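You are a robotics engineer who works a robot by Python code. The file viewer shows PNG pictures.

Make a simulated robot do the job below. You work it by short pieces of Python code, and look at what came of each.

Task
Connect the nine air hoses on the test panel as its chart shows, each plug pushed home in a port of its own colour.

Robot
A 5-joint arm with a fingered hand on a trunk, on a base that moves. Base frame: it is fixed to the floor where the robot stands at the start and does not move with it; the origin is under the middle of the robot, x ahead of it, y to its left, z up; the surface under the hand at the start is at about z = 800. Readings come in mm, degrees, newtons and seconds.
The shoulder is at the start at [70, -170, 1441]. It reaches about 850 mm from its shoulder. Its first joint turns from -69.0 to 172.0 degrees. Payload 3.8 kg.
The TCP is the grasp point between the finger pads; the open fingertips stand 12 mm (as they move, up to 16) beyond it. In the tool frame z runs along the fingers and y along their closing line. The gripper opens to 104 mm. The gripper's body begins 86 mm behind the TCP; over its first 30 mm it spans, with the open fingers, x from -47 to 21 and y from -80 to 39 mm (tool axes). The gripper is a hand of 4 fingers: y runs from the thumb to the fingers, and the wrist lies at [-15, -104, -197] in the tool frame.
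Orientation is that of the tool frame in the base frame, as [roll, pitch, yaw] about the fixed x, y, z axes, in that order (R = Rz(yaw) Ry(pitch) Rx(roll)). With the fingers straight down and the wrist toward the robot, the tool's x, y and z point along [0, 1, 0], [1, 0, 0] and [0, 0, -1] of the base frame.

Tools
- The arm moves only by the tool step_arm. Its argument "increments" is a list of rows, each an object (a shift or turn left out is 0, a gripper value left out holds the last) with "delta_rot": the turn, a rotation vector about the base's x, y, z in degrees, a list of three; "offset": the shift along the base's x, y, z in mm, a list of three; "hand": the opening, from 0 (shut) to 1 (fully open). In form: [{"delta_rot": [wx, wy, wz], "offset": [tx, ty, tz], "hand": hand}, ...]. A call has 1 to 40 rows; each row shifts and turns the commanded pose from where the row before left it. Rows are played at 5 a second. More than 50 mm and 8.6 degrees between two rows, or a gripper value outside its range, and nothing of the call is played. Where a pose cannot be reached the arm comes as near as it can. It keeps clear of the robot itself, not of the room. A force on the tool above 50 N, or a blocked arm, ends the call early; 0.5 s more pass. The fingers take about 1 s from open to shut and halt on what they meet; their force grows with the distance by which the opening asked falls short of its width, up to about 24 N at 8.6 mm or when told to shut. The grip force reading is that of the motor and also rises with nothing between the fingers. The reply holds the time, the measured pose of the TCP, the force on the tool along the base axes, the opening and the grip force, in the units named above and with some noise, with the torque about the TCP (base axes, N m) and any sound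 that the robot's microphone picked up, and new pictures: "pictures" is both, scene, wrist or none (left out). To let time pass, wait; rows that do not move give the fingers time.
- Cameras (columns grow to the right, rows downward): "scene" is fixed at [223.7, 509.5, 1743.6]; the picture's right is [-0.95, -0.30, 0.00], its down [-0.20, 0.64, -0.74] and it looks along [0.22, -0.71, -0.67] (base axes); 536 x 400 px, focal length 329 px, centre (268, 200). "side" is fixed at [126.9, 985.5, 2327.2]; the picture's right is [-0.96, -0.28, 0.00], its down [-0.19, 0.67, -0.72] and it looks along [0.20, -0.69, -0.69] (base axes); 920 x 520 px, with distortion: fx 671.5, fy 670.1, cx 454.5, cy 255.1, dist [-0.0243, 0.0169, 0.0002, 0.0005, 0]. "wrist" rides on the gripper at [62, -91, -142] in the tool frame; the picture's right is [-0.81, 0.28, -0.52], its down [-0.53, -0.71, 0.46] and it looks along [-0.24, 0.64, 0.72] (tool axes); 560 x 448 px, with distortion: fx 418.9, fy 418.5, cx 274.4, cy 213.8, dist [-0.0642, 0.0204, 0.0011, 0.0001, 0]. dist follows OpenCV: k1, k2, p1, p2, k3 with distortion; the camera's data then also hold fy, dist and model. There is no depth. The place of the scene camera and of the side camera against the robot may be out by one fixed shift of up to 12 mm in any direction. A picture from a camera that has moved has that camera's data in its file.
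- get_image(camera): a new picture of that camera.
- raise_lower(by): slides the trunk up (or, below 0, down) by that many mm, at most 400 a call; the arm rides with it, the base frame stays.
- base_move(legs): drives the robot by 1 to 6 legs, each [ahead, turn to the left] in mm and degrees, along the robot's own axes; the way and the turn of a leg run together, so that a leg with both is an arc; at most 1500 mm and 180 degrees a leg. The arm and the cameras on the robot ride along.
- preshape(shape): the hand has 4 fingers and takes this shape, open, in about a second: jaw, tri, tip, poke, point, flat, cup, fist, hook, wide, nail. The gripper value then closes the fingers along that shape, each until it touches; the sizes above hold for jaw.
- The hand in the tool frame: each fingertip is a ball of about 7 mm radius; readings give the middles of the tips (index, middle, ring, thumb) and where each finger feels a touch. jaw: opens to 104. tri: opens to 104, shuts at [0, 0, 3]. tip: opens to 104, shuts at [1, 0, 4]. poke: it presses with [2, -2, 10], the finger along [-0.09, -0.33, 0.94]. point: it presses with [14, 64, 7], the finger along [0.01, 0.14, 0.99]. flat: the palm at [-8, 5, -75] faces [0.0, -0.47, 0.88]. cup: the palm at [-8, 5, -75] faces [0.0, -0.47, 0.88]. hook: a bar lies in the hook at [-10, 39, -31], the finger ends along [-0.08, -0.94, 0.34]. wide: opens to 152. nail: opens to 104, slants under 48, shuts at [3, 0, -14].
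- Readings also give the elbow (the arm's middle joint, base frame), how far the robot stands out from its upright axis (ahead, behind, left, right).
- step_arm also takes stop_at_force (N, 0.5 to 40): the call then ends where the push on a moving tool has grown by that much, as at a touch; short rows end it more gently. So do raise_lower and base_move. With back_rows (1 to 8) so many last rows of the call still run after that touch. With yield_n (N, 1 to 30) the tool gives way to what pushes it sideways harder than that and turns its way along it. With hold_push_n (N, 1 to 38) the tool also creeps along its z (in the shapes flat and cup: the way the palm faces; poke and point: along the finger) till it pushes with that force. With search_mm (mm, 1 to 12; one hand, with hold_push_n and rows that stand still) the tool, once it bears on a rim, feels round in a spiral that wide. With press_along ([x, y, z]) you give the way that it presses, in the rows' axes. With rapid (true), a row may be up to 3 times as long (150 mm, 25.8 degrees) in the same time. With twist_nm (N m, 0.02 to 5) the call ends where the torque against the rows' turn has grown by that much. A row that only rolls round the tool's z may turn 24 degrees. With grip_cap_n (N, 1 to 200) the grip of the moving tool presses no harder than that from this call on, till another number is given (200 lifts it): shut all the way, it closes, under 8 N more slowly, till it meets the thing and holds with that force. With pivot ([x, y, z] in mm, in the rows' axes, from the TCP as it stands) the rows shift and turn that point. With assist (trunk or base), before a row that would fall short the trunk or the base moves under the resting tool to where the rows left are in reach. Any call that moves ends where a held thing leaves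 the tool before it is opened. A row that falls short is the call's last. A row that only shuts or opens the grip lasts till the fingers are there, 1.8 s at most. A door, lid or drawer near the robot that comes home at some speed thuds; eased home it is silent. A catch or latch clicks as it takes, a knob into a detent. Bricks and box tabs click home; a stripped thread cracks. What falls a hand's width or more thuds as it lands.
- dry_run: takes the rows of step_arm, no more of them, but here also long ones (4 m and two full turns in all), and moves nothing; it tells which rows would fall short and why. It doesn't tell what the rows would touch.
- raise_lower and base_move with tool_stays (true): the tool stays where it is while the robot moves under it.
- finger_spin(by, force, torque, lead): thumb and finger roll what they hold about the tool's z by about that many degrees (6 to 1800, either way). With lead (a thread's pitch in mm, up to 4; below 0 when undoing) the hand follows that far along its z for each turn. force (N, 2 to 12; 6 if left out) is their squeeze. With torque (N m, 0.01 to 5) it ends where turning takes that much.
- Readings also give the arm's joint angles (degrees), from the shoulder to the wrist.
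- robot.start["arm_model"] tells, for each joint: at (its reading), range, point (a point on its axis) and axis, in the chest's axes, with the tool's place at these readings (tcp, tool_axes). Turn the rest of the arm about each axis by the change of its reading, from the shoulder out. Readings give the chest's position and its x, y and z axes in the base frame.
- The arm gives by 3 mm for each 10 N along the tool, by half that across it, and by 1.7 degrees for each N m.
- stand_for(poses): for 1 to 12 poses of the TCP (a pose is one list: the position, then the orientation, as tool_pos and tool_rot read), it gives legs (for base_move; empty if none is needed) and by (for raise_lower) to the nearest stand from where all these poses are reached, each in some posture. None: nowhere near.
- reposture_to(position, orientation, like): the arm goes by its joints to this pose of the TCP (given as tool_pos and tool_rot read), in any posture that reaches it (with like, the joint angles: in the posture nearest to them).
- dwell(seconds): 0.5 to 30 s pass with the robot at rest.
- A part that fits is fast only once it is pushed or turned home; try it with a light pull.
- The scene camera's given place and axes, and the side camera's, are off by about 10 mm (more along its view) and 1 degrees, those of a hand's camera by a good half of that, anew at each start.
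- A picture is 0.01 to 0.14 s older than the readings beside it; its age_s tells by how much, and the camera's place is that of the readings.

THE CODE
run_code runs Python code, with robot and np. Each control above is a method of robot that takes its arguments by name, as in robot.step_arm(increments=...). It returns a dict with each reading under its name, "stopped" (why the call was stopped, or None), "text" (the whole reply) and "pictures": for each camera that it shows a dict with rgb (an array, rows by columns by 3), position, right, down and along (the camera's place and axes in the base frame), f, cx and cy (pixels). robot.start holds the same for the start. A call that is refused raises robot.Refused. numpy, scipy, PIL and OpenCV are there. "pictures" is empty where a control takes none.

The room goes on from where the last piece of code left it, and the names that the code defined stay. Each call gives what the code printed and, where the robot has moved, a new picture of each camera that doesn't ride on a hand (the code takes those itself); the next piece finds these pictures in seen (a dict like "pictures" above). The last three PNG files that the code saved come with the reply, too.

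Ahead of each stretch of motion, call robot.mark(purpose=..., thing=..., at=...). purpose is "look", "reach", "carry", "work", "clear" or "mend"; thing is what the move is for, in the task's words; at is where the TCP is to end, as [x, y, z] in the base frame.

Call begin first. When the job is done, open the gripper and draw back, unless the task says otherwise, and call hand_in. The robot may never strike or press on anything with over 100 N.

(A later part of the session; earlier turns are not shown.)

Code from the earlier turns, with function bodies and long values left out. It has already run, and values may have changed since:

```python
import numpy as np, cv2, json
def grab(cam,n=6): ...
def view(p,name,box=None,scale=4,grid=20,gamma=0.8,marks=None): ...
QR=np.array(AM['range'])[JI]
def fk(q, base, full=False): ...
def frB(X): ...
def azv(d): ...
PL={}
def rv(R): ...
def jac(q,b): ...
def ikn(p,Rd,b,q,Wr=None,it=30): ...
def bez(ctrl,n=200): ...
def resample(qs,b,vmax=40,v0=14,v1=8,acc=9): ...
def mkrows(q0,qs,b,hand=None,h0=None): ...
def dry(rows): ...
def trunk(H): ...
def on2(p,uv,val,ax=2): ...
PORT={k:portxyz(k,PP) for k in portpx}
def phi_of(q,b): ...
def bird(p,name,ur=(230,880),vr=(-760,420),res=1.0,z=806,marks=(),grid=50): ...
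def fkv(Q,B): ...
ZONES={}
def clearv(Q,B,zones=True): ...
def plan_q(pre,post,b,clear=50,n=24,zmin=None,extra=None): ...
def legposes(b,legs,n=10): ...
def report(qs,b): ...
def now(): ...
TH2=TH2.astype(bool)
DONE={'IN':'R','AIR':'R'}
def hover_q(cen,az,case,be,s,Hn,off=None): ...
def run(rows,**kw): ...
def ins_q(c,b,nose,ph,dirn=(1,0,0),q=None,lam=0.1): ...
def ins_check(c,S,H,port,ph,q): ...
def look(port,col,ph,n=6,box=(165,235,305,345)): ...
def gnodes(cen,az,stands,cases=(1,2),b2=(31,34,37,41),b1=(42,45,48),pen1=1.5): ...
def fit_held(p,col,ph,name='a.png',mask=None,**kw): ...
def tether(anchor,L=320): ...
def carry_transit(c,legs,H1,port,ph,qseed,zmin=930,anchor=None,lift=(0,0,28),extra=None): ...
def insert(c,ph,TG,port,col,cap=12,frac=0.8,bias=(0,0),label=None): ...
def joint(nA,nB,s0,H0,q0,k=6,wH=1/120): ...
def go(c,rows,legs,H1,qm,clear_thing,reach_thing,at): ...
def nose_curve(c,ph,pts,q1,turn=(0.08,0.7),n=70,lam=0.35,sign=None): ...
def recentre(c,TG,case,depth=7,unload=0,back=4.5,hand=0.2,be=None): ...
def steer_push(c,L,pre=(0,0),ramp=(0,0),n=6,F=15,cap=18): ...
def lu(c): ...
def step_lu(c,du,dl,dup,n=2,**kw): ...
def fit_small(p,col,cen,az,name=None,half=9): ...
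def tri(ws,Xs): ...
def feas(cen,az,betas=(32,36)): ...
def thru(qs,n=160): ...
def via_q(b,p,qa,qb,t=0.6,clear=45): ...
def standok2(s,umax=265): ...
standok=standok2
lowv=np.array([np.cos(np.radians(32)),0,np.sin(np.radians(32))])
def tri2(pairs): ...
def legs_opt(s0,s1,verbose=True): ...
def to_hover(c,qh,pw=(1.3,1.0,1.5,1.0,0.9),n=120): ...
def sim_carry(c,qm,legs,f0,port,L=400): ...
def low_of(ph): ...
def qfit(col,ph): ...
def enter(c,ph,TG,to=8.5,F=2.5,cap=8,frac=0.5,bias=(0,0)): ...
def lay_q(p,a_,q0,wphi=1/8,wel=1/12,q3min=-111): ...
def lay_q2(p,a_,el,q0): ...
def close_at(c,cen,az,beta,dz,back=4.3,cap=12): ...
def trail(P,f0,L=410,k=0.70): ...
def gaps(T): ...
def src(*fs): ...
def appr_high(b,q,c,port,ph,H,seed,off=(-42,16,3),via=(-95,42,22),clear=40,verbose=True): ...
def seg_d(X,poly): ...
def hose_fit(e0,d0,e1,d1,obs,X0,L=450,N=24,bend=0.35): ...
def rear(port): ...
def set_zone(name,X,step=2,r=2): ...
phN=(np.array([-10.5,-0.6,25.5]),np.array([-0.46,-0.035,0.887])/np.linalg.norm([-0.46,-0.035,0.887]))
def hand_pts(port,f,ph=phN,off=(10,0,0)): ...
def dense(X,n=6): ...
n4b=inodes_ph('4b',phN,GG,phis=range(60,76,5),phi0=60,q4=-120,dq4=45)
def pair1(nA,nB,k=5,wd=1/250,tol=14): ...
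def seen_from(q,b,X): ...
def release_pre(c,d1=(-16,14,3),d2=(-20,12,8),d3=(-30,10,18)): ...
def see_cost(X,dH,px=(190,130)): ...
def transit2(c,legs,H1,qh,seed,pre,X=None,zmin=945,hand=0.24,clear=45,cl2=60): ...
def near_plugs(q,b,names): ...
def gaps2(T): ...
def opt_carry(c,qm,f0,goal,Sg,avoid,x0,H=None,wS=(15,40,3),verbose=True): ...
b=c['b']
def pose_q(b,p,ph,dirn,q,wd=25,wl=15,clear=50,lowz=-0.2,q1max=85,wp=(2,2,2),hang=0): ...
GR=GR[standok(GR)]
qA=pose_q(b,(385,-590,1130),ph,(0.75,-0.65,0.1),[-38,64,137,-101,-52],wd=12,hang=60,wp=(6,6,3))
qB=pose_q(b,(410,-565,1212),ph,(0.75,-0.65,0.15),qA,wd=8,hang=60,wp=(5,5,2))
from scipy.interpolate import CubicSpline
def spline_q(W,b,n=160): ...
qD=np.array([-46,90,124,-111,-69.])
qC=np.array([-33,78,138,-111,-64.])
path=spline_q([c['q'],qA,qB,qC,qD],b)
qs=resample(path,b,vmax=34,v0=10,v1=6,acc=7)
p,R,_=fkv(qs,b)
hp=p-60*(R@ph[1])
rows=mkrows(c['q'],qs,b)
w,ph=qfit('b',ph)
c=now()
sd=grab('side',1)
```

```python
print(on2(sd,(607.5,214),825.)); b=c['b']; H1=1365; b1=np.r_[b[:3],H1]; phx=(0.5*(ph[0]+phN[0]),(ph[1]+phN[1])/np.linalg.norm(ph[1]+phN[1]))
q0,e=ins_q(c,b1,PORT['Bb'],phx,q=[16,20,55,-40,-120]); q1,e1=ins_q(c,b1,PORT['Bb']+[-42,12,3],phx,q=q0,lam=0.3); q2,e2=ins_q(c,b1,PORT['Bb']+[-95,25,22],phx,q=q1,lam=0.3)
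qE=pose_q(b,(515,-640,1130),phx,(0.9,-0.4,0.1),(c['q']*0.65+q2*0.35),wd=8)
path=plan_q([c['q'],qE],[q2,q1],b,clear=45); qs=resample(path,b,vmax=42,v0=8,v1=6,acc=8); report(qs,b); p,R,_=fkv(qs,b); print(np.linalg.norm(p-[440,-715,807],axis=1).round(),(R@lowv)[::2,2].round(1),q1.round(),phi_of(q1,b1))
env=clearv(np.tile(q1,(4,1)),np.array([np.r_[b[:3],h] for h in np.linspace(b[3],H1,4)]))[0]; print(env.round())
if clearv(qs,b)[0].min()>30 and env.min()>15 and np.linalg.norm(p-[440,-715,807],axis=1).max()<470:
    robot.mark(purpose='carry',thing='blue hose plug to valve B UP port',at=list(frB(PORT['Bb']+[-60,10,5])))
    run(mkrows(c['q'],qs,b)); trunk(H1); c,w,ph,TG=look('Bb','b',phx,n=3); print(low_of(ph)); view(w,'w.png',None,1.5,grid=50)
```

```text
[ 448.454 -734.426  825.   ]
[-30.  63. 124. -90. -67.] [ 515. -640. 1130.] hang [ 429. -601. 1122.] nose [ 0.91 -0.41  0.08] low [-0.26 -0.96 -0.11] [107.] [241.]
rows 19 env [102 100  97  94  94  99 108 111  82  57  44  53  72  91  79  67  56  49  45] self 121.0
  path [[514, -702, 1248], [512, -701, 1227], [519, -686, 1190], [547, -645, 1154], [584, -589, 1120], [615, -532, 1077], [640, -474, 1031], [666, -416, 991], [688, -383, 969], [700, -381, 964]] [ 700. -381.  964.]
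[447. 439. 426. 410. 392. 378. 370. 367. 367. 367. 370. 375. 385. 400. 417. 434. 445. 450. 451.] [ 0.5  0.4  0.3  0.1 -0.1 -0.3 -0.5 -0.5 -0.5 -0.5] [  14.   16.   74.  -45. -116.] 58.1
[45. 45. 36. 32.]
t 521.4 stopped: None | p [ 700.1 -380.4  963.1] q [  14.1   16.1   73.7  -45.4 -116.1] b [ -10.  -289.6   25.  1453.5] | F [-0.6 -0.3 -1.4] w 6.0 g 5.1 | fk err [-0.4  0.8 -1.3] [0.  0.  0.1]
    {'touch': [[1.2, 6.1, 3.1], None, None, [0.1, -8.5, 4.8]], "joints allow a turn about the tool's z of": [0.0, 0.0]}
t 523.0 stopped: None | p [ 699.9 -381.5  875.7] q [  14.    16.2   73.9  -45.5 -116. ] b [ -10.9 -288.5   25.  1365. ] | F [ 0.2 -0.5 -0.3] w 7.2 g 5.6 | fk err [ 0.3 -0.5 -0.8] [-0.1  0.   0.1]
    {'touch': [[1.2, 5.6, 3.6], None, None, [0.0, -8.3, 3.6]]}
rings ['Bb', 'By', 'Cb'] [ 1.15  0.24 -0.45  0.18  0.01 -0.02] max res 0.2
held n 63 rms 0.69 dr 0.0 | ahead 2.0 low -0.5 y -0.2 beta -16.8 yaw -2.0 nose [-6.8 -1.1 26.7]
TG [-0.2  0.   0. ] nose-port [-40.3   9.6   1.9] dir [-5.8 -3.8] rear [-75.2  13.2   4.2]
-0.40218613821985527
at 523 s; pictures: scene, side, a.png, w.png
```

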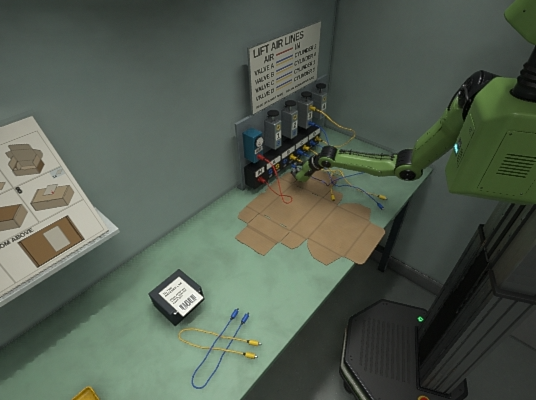

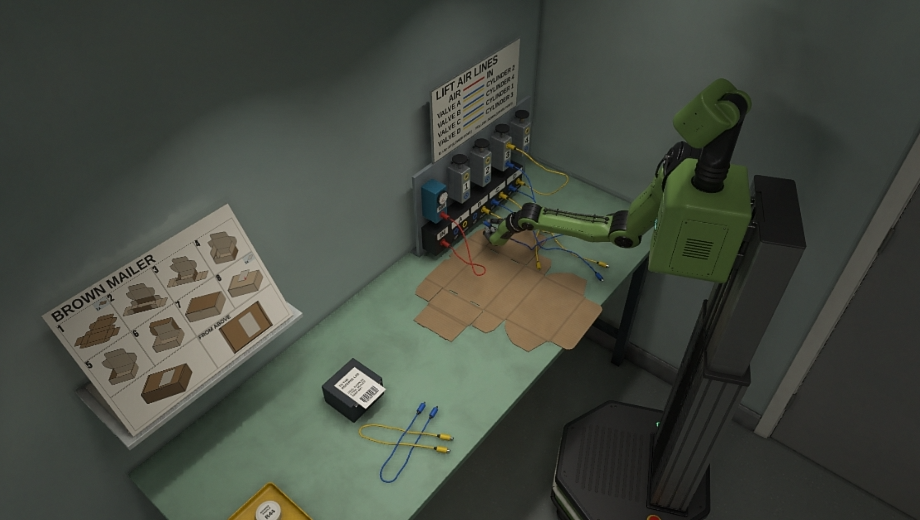

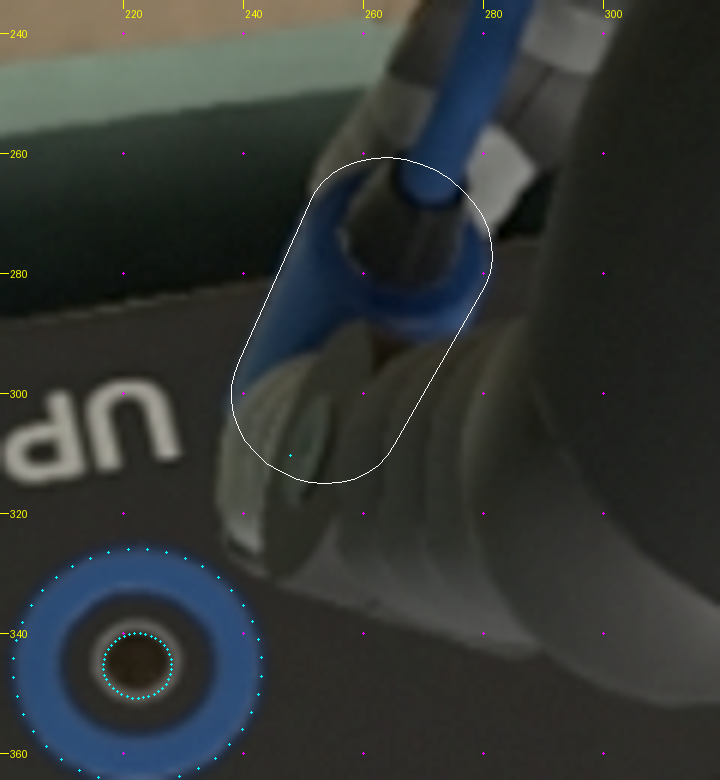

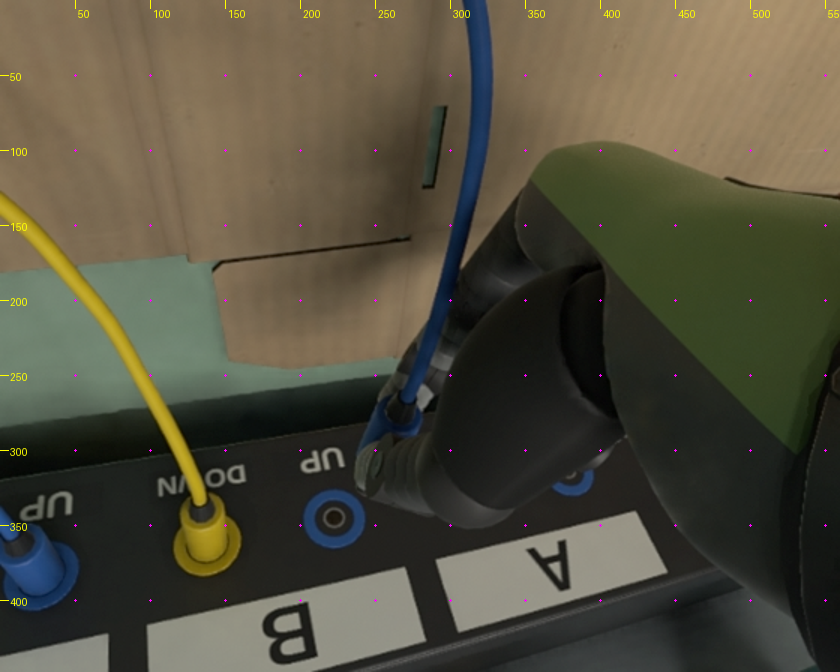

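```python
ph=fit_held(w,'b',ph,mask=TH2,name=None,ygrip=-0.6); ph=fit_held(w,'b',ph,mask=TH2,name=None,ygrip=-0.6)
ins_check(c,c['b'],c['b'][3],'Bb',ph,c['q'])
c,w,ph,TG,ok=insert(c,ph,TG,'Bb','b',cap=12,frac=0.9,label='blue plug into valve B UP port'); print(ok)
```

```text
held n 62 rms 0.68 dr -0.0 | ahead 1.5 low -0.5 y -0.6 beta -16.7 yaw -2.0 nose [-6.6 -1.4 26.2]
held n 62 rms 0.68 dr -0.0 | ahead 1.5 low -0.5 y -0.6 beta -16.8 yaw -2.0 nose [-6.6 -1.4 26.2]
1365.0 [  14.   18.   70.  -39. -124.] [  20.   17.   61.  -36. -126.] [  24.   17.   54.  -33. -128.] e 0.01 0.0 phi 64.4 66.2 dir [ 0. -0.] [-0.1  0.1] [-0.  0.] clear [27.0, 33.0, 138.0, 142.0]
end q [  22.   17.   58.  -35. -127.] dir [-0.6 -0.4]
t 526.2 stopped: stopped in row 13: the force on the tool changed by as much as was asked; the commanded pose now lies on the row's line, as far along as the tool got | p [ 740.8 -392.2  870.3] q [  20.6   17.1   60.2  -36.3 -126.4] b [ -10.7 -288.5   25.  1365. ] | F [-0.6 -0.6 -1.9] w 4.6 g 8.0 | fk err [-1.1 -0.6 -1.3] [-0.1  0.  -0. ]
    {'touch': [[0.7, 6.9, 5.3], None, None, [-0.3, -6.9, 3.2]], "joints allow a turn about the tool's z of": [0.0, 0.0], 'stopped in row 13': "the force on the tool changed by as much as was asked; the commanded pose now lies on the row's line, as far along as the tool got"}
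rings ['By', 'Cb'] [ 1.28  0.14 -0.36  0.06 -0.    0.  ] max res 0.1
held n 61 rms 0.66 dr -0.1 | ahead 1.9 low 0.1 y -0.3 beta -16.2 yaw -2.2 nose [-5.9 -1.2 26.8]
TG [-0.1  0.   0.1] nose-port [ 2.3  0.5 -1.7] dir [-1.  -0.7] rear [-32.9   1.2  -1.3]
t 528.6 stopped: None | p [ 751.5 -393.1  869.7] q [  23.2   17.1   55.9  -34.8 -127.3] b [ -13.4 -289.7   25.  1365.3] | F [-14.4   1.6  -0.9] w 5.2 g 18.5 | fk err [ 1.2  1.1 -1. ] [ 0.  -0.1 -0. ]
    {'touch': [[1.5, 6.6, 5.0], None, None, [1.3, -6.8, 2.8]], "joints allow a turn about the tool's z of": [0.0, 0.0], 'heard': 'snap'}
rings ['By', 'Cb'] [ 1.46  0.29  0.38  0.05 -0.06  0.01] max res 0.1
held n 58 rms 0.65 dr -0.1 | ahead -1.2 low 0.2 y -0.2 beta -17.3 yaw -1.9 nose [-5.4 -1.  23.8]
SNAP nose [ 8.9 -0.2 -1.1]
t 529.9 stopped: None | p [ 749.1 -392.8  872.3] q [  21.8   17.2   58.5  -35.5 -127. ] b [  -8.3 -289.5   25.  1365.1] | F [ 3.8  0.1 -3.2] w 4.6 g 18.2 | fk err [-2.   0.5 -1.7] [0.  0.1 0. ]
    {'mean force': [3.61, -2.96, -3.31], 'touch': [[1.0, 7.2, 5.4], None, None, [0.4, -6.0, 2.3]], "joints allow a turn about the tool's z of": [0.0, 0.0]}
rings ['By', 'Cb'] [ 1.15  0.53 -1.04  0.07  0.02  0.03] max res 0.1
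held n 58 rms 0.8 dr -0.0 | ahead 1.0 low 0.3 y -0.2 beta -17.4 yaw -1.9 nose [-5.9 -0.9 25.9]
PULL [ 4.5 -1.3 -3.3] nose [ 9.3  0.4 -0.8]
True
at 530 s; pictures: scene, side, a.png
```

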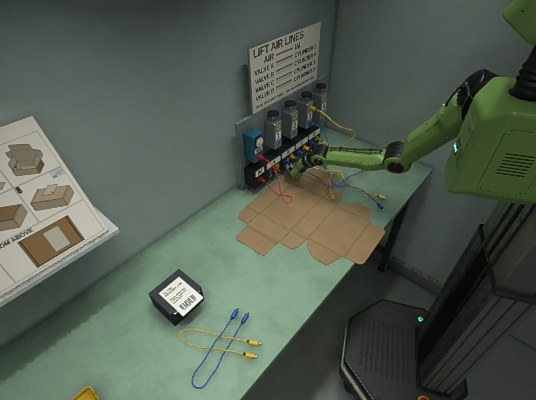

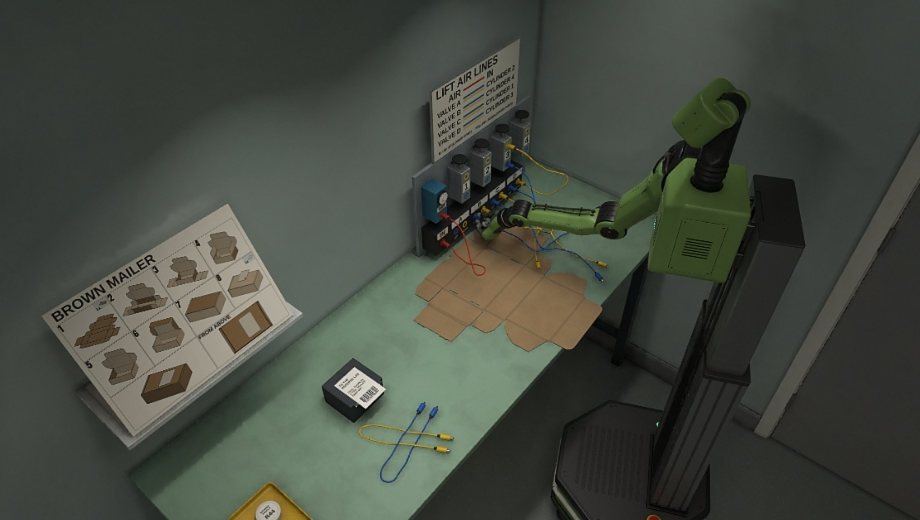

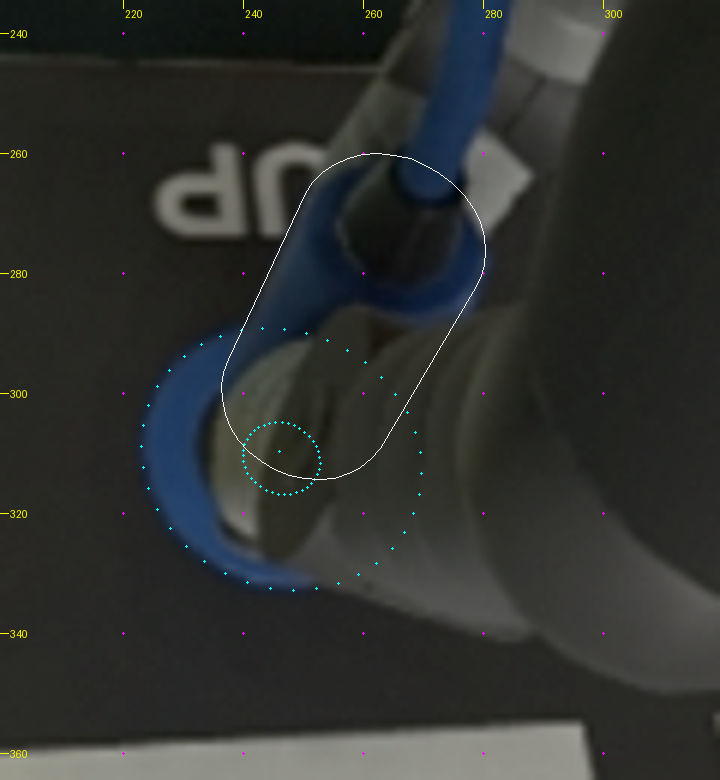

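```python
DONE['Bb']='B2'; ZONES['pBb']=((PORT['Bb']+[-34,-7,-7]).tolist(),(PORT['Bb']+[0,7,7]).tolist())
sd=grab('side',6); sc=grab('scene',6); bird(sd,'b.png',(230,870),(-860,-200),0.65); bird(sc,'c.png',(230,870),(-860,-200),0.65)
```

```text
at 530 s; pictures: b.png, c.png
```

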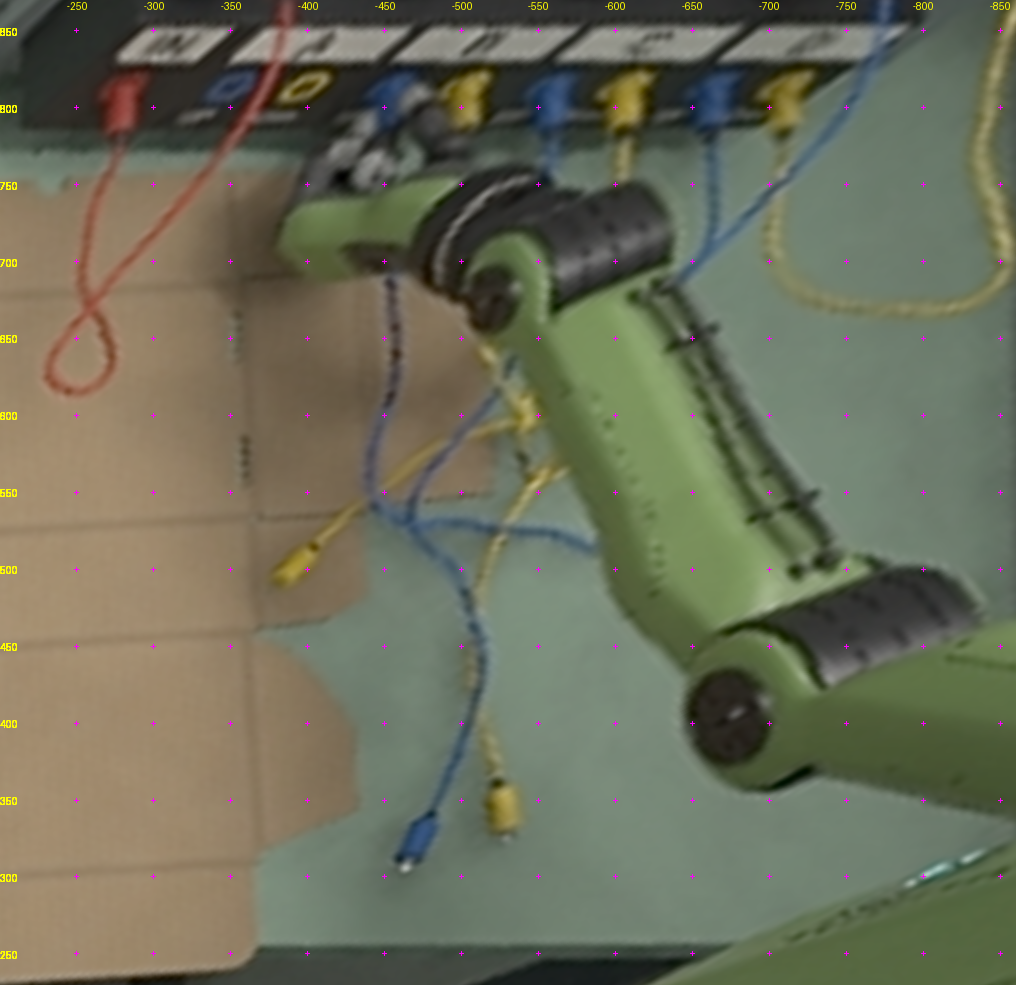

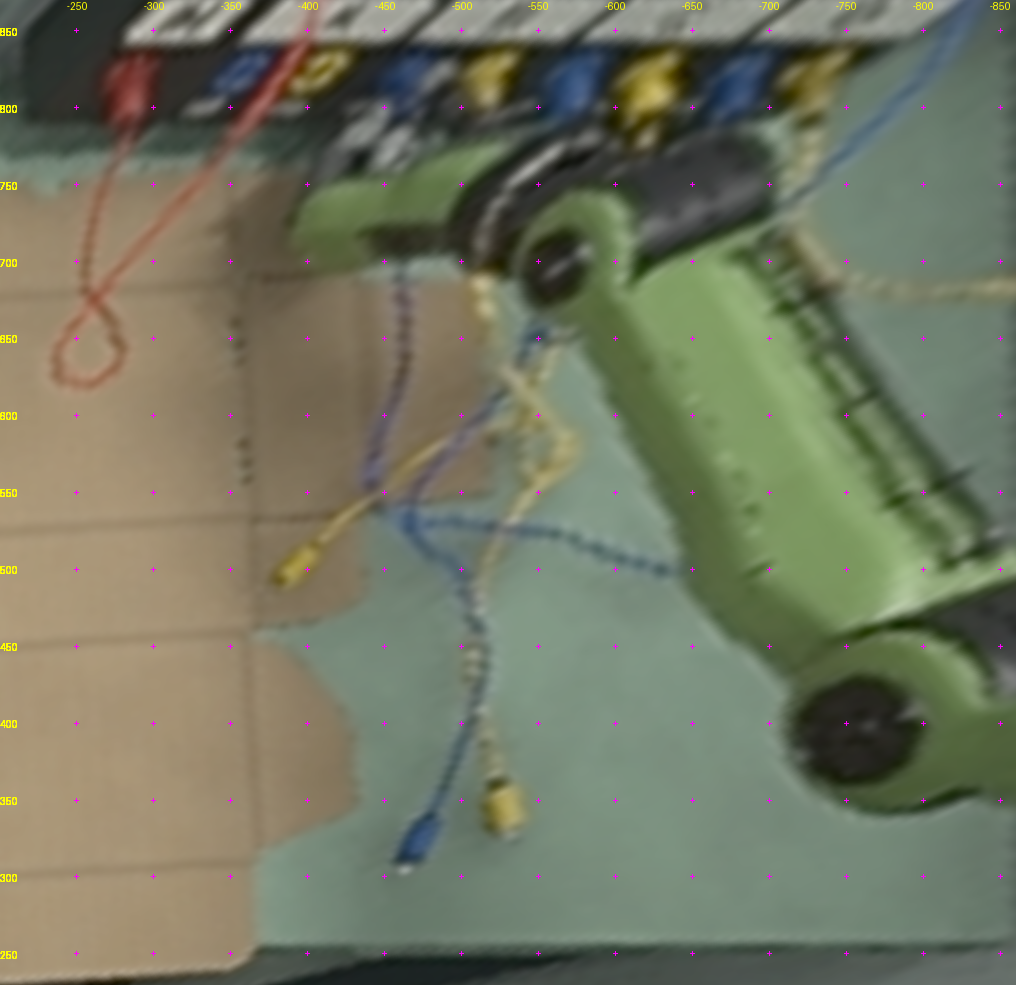

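```python
GW=np.array([[u,v,p] for u in range(-100,261,20) for v in range(-600,101,25) for p in range(-10,116,5)],float); GW=GW[standok(GW)]; print(len(GW)); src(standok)
for cen_,az_ in(((490,-675,807),-105.),((485,-672,807),-115.),((495,-677,807),-95.)):
    n_=gnodes(np.array(cen_,float),az_,GW,cases=(2,),b2=(31,34)); print(cen_,az_)
    if n_ is None: continue
    for j in np.argsort(n_['cs'])[:4]: print('   best',n_['S'][j],n_['H'][j],n_['Q'][j].round(),n_['cs'][j].round(2),n_['nv'][j].round(2),n_['hf'][j].round(),n_['hz'][j].round())
    _=pair1(n_,n4b,k=3)
```

```text
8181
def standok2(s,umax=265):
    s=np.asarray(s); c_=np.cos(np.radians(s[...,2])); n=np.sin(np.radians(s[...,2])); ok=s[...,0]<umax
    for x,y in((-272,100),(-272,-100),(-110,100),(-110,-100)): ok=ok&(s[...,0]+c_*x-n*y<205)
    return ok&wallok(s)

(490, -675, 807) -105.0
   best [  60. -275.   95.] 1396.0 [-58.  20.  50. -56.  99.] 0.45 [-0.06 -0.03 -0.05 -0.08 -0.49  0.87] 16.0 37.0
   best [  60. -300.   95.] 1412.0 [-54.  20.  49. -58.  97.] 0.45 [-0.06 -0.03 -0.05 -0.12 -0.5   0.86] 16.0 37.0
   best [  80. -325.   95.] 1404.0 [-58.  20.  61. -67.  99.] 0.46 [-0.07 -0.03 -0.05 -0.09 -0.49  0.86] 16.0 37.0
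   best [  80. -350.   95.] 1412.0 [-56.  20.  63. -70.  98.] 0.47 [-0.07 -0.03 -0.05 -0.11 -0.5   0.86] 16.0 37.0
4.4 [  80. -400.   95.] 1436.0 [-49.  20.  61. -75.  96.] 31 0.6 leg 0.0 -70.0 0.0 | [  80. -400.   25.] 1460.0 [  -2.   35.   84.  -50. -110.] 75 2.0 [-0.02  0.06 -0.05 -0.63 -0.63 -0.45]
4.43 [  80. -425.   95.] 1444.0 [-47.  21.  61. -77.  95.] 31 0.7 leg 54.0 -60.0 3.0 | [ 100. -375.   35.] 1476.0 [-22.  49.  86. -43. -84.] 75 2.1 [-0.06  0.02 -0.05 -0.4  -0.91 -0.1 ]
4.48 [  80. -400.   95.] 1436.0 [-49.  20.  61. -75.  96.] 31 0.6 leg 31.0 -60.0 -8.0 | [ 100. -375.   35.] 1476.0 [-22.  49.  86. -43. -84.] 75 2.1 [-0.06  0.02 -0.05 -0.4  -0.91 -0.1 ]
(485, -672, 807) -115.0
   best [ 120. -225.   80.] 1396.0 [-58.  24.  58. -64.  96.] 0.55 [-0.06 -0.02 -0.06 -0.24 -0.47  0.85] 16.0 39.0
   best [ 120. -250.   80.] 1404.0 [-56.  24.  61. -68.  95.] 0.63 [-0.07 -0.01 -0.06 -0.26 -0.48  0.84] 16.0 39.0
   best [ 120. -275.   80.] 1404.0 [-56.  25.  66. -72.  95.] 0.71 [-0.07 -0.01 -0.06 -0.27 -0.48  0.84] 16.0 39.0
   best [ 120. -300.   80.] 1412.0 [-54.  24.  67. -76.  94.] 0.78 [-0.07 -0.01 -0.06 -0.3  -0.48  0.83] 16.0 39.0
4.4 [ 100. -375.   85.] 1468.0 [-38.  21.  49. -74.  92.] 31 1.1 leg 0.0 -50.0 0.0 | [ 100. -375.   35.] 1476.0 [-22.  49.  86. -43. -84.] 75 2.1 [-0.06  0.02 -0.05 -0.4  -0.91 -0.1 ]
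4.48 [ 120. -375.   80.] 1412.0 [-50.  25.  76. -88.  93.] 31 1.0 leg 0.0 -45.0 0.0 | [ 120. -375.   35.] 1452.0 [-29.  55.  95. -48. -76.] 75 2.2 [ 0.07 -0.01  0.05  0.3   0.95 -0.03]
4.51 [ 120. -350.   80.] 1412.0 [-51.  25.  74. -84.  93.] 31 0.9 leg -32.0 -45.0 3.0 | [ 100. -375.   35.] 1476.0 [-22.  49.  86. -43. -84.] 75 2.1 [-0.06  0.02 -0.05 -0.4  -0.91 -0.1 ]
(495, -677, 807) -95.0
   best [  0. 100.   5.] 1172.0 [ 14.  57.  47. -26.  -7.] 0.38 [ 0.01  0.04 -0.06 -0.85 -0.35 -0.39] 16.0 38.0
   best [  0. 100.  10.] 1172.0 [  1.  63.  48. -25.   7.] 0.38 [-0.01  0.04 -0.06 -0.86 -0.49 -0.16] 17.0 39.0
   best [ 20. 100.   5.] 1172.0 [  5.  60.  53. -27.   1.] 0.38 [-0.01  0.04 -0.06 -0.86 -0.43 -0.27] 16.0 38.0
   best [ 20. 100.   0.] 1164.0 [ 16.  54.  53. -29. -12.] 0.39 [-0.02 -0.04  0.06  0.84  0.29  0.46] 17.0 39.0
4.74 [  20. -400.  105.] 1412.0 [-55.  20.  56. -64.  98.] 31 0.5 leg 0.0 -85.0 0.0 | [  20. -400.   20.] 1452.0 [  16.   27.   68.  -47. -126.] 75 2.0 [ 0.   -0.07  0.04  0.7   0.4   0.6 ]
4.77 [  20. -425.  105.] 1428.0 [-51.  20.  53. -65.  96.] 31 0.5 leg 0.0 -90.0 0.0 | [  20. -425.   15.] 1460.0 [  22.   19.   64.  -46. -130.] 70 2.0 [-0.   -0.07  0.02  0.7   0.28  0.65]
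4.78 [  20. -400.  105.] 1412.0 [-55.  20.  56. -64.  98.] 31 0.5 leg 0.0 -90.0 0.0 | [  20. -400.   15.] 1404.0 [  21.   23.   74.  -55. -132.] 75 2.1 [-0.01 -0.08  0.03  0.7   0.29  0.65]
at 530 s; pictures: none, as the robot has not moved
```

```python
c=now(); cen=np.array([490,-675,807.]); az=-105.
for S_ in([80,-400,95],[80,-325,95],[60,-275,95],[100,-350,90]): legs_opt(c['b'],S_)
S1=[80,-350,95]; legs,_=legs_opt(c['b'],S1); H1,qg,qh=hover_q(cen,az,2,30.5,S1,1412,off=azv(az)*-8+[0,0,32]); print(H1,qg.round(),qh.round())
pre=release_pre(c,d1=(-15,15,4),d2=(-20,12,10),d3=(-30,8,22)); rows,qm=transit2(c,legs,H1,qh,[-56,35,125,-100,35],pre,X=cen,zmin=920)
```

```text
[  80. -400.   95.] 742 [[189.0, 40.0], [-248.0, 30.0]]
[  80. -325.   95.] 657 [[166.0, 34.0], [-152.0, 36.0]]
[  60. -275.   95.] 587 [[112.0, 34.0], [-62.0, 36.0]]
[ 100. -350.   90.] 724 [[228.0, 32.0], [-220.0, 33.0]]
[  80. -350.   95.] 683 [[175.0, 36.0], [-185.0, 34.0]]
1416.0 [-54.  20.  59. -70.  97.] [-60.  21.  72. -76.  99.]
mid [ -59.   33.  102. -108.   -5.] clear 84.0 174.0 hand [  18. -769.  914.] [ 421. -544.  965.] [ 539. -489.  965.] seen [ 68.  24. 290.]
rows 26 env [-20 -12  -2  16  26  46  68  47  51  55  50  47  45  45  45  45  45  46  47  56  72  96 107  98  92  89] self 115.0
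  path [[747, -390, 875], [708, -364, 894], [616, -404, 897], [514, -475, 875], [407, -544, 865], [301, -612, 867], [198, -677, 875], [90, -736, 891], [25, -766, 912]] [  18. -769.  914.]
every row is in reach
at 530 s; pictures: scene, side
```

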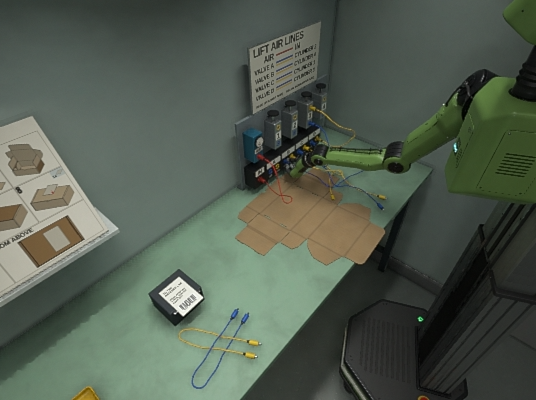

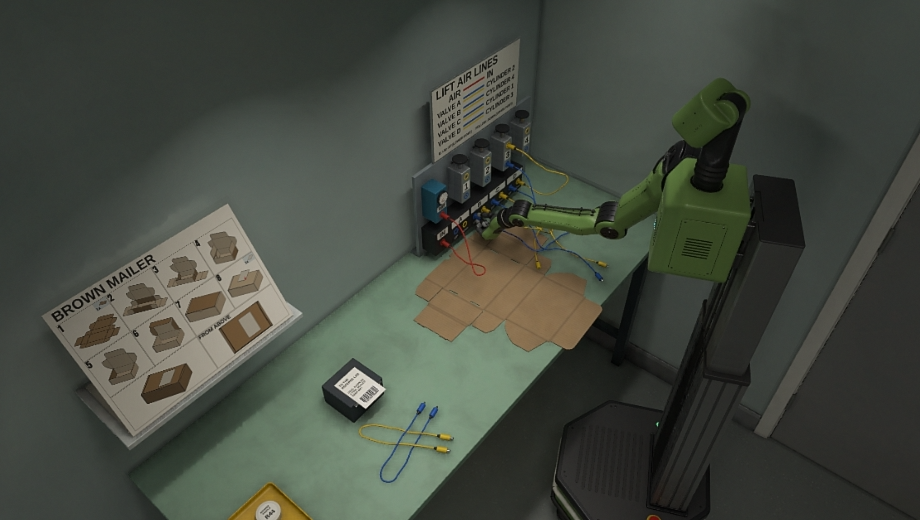

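```python
rows,qm=transit2(c,legs,H1,qh,[-57,40,115,-105,10],pre,X=cen,zmin=935,clear=65)
robot.mark(purpose='clear',thing='blue plug in valve B UP',at=list(frB(fk(qm,c['b'])[0]))); r=run(rows); c=now()
sd=grab('side',6); bird(sd,'b.png',(230,870),(-860,-200),0.65); view(sd,'sd.png',(470,130,630,300),6,grid=10)
```

```text
mid [ -59.   25.   87. -108.  -21.] clear 59.0 150.0 hand [ -81. -781.  926.] [ 348. -612.  977.] [ 517. -587.  977.] seen [332.  -2. 262.]
rows 28 env [-20 -12  -2  16  27  46  77  63  71  75  72  69  67  65  65  65  66  65  75  91 108 127 122 105  93  84  80  77] self 115.0
  path [[747, -390, 875], [683, -358, 911], [534, -439, 899], [383, -520, 887], [237, -609, 884], [102, -696, 887], [-37, -765, 910]] [ -81. -781.  926.]
every row is in reach
t 537.9 stopped: None | p [ -86.  -781.5  923.9] q [ -59.1   25.1   87.  -107.2  -21.3] b [  -8.7 -290.1   25.  1364.6] | F [ 0.  -0.3 -0.2] w 25.4 g 0.1 | fk err [-1.2  0.3 -1.2] [ 0. -0.  0.]
    {"joints allow a turn about the tool's z of": [0.0, 0.0]}
at 538 s; pictures: scene, side, b.png, sd.png
```

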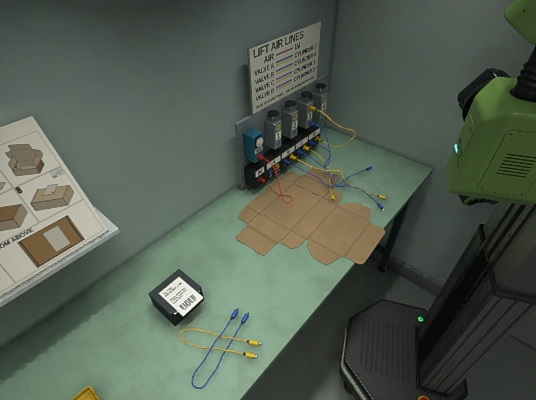

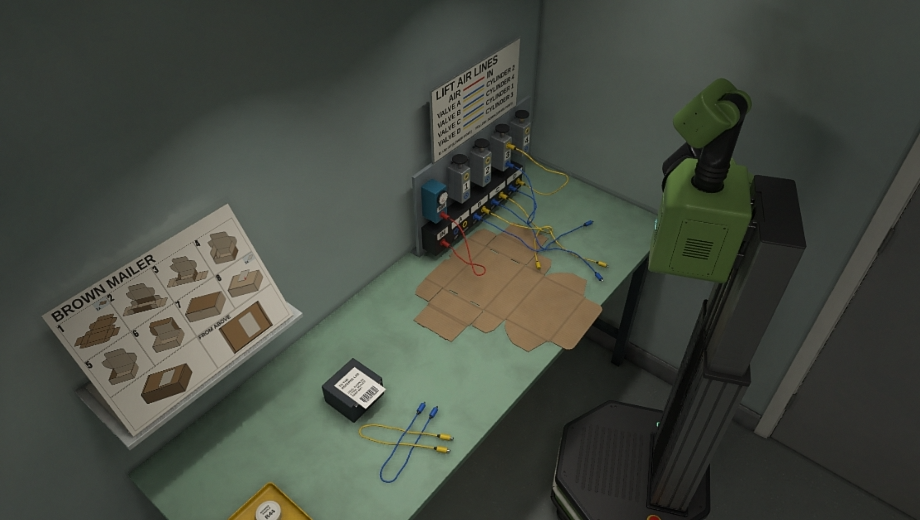

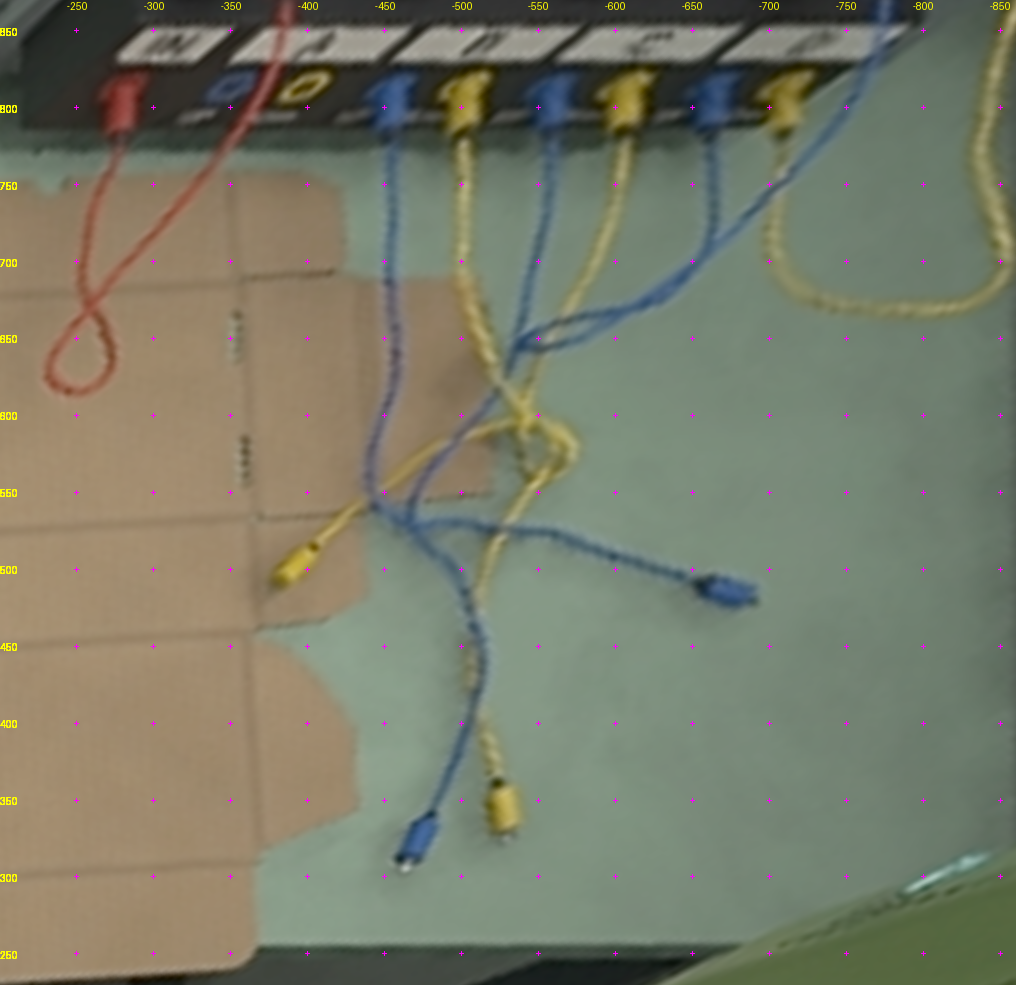

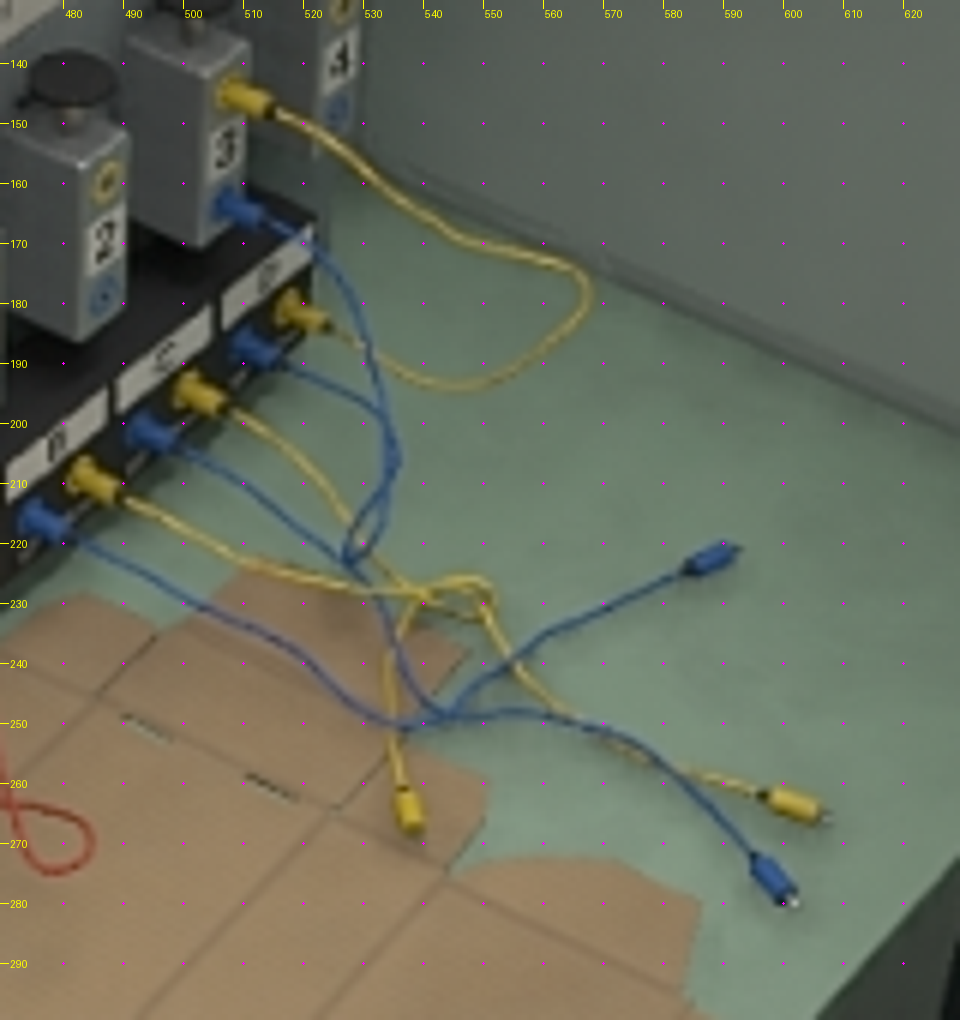

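```python
cen,az=fit_small(sd,'b',on2(sd,(588.3,222.3),807.),-103.); PL['B2f']=(cen,az); PL['B1f']=fit_small(sd,'b',on2(sd,(598.3,276.3),807.),158.); PL['Y2f']=fit_small(sd,'y',*PL['Y2f']); PL['Y1f']=fit_small(sd,'y',*PL['Y1f'])
GF=np.array([[u,v,p] for u in range(0,141,20) for v in range(-450,-224,25) for p in np.arange(85,111,2.5)],float); GF=GF[standok(GF)]
nG=gnodes(cen,az,GF,cases=(2,),b2=(30.5,)); o=pair1(nG,n4b,k=6)
for j in np.argsort(nG['cs'])[:8]:
    l_,c_=legs_opt(c['b'],nG['S'][j],verbose=False); Bs=legposes(np.r_[c['b'][:3],nG['H'][j]],l_); print(nG['S'][j],nG['H'][j],nG['Q'][j].round(),nG['cs'][j].round(2),np.round(l_).tolist(),round(c_),clearv(np.tile(c['q'],(len(Bs),1)),Bs)[0].min().round())
```

```text
small fit [ 484.6 -671.  -108.4] 3.162
small fit [ 325.3 -471.   151.5] 5.767
small fit [ 344.1 -524.8 -172.3] 8.716
small fit [ 502.3 -389.7  134. ] 3.68
4.24 [ 100. -375.   90.] 1420.0 [-52.  21.  69. -80.  96.] 30.5 0.6 leg 0.0 -55.0 0.0 | [ 100. -375.   35.] 1476.0 [-22.  49.  86. -43. -84.] 75 2.1 [-0.06  0.02 -0.05 -0.4  -0.91 -0.1 ]
4.41 [ 100.  -375.    87.5] 1404.0 [-54.  23.  75. -84.  95.] 30.5 0.7 leg 0.0 -52.5 0.0 | [ 100. -375.   35.] 1476.0 [-22.  49.  86. -43. -84.] 75 2.1 [-0.06  0.02 -0.05 -0.4  -0.91 -0.1 ]
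4.44 [ 100. -400.   90.] 1420.0 [-51.  22.  71. -84.  95.] 30.5 0.7 leg 0.0 -65.0 0.0 | [ 100. -400.   25.] 1452.0 [  -6.   36.   90.  -53. -107.] 75 2.1 [-0.03  0.06 -0.05 -0.62 -0.67 -0.42]
4.44 [ 100. -325.   90.] 1404.0 [-57.  21.  67. -74.  97.] 30.5 0.5 leg -96.0 -75.0 2.0 | [  40. -400.   15.] 1404.0 [  17.   24.   80.  -57. -130.] 75 2.1 [-0.   -0.08  0.03  0.7   0.32  0.64]
4.45 [ 100. -350.   90.] 1412.0 [-55.  21.  68. -77.  96.] 30.5 0.5 leg -64.0 -75.0 1.0 | [  60. -400.   15.] 1404.0 [  13.   24.   85.  -59. -129.] 75 2.1 [-0.   -0.08  0.03  0.7   0.34  0.63]
4.45 [ 100. -375.   90.] 1420.0 [-52.  21.  69. -80.  96.] 30.5 0.6 leg -32.0 -65.0 3.0 | [  80. -400.   25.] 1460.0 [  -2.   35.   84.  -50. -110.] 75 2.0 [-0.02  0.06 -0.05 -0.63 -0.63 -0.45]
[  80.  -275.    92.5] 1412.0 [-54.  19.  49. -59.  98.] 0.43 [[149.0, 32.0], [-86.0, 35.0]] 602 76.0
[  80. -275.   90.] 1404.0 [-56.  21.  55. -62.  97.] 0.44 [[151.0, 30.0], [-86.0, 35.0]] 592 76.0
[  80.  -275.    87.5] 1396.0 [-58.  23.  60. -66.  96.] 0.45 [[153.0, 28.0], [-86.0, 34.0]] 581 69.0
[ 100. -325.   90.] 1404.0 [-57.  21.  67. -74.  97.] 0.46 [[215.0, 30.0], [-183.0, 35.0]] 689 55.0
[  80. -300.   90.] 1412.0 [-55.  22.  57. -66.  96.] 0.46 [[165.0, 30.0], [-122.0, 35.0]] 617 76.0
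[ 100. -350.   90.] 1412.0 [-55.  21.  68. -77.  96.] 0.48 [[229.0, 32.0], [-220.0, 33.0]] 724 50.0
[  80.  -300.    92.5] 1428.0 [-51.  19.  48. -61.  96.] 0.5 [[161.0, 32.0], [-120.0, 35.0]] 625 76.0
[  80.  -250.    92.5] 1404.0 [-55.  19.  46. -55.  98.] 0.53 [[97.0, -2.0], [1.0, 69.0]] 584 76.0
at 538 s; pictures: none, as the robot has not moved
```

```python
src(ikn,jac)
def keep_res(q,path):
    p,R=fk(q,path[0]); out=[]; Q=[q]
    for b_ in path[1:]:
        qq=ikn(p,R,b_,Q[-1])[0]; pp,RR=fk(qq,b_); out.append((np.linalg.norm(pp-p),np.degrees(np.linalg.norm(rv(RR@R.T))))); Q.append(qq)
    return np.array(out),np.array(Q),p,R
bA=np.array([100,-385,90,1425.]); pathB=np.array([np.r_[bA[:2],ps,bA[3]] for ps in np.linspace(90,27,8)])
rng=np.random.default_rng(0); Qs=rng.uniform([-62,5,40,-108,-150],[30,85,138,60,110],(60000,5)); p,R,_=fkv(Qs,bA); a=R@phN[1]; lo=R@lowv
m=(np.linalg.norm(p-[737,-394,871],axis=1)<390)&(p[:,0]<620)&(p[:,1]<-480)&(p[:,2]>900)&(p[:,2]<1130)&(lo[:,2]>-0.7)&(abs(a[:,2])<0.5)&(a[:,0]>-0.2)&(a[:,1]<0.3); print(m.sum())
res=[]
for q_ in Qs[m][:300]:
    e,Q,pp,RR=keep_res(q_,pathB); res.append((e[:,1].max()+e[:,0].max(),q_,Q[-1],pp,RR))
res.sort(key=lambda r:r[0])
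for r_ in res[:12]: print(round(r_[0],1),r_[1].round(),r_[2].round(),r_[3].round(),'nose',(r_[4]@phN[1]).round(1),'low',(r_[4]@lowv).round(1))
```

```text
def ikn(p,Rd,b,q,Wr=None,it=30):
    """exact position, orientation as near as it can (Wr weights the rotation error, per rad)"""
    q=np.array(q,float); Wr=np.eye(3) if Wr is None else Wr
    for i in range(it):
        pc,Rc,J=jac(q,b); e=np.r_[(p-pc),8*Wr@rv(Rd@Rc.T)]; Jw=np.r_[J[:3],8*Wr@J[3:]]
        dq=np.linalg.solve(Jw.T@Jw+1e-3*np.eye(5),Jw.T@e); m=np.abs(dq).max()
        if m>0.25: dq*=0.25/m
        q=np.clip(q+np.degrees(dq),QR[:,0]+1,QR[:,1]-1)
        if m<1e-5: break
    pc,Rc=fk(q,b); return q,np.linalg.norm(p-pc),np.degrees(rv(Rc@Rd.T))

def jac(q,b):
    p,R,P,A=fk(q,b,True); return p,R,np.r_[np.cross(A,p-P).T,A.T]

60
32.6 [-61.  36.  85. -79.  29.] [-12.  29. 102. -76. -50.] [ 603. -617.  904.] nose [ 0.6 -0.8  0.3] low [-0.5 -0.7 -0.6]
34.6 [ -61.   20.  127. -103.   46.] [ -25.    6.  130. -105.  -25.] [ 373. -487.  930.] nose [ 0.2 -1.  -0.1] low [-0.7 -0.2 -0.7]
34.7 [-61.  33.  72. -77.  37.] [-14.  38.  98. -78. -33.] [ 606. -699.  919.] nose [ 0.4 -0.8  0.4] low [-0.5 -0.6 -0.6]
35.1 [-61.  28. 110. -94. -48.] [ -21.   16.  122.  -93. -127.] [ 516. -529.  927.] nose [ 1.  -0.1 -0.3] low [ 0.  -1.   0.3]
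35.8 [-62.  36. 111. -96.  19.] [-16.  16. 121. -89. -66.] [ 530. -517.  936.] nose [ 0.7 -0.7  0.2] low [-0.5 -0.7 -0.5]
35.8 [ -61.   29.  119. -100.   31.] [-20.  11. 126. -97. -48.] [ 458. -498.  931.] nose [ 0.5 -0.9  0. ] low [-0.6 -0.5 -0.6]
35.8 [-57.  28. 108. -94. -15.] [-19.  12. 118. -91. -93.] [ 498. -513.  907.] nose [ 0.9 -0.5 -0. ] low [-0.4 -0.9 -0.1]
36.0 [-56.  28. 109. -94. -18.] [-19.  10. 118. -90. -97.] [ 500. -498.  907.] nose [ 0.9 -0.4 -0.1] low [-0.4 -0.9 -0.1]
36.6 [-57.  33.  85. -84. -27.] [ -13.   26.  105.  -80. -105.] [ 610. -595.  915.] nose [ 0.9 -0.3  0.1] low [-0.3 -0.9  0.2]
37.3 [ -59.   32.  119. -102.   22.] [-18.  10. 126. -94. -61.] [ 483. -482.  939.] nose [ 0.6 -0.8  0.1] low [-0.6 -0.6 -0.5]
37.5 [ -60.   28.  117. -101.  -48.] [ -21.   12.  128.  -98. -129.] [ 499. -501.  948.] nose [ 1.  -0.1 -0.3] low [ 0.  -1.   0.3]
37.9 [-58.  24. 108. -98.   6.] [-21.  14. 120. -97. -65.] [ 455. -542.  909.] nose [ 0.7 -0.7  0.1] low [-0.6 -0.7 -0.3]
at 538 s; pictures: none, as the robot has not moved
```

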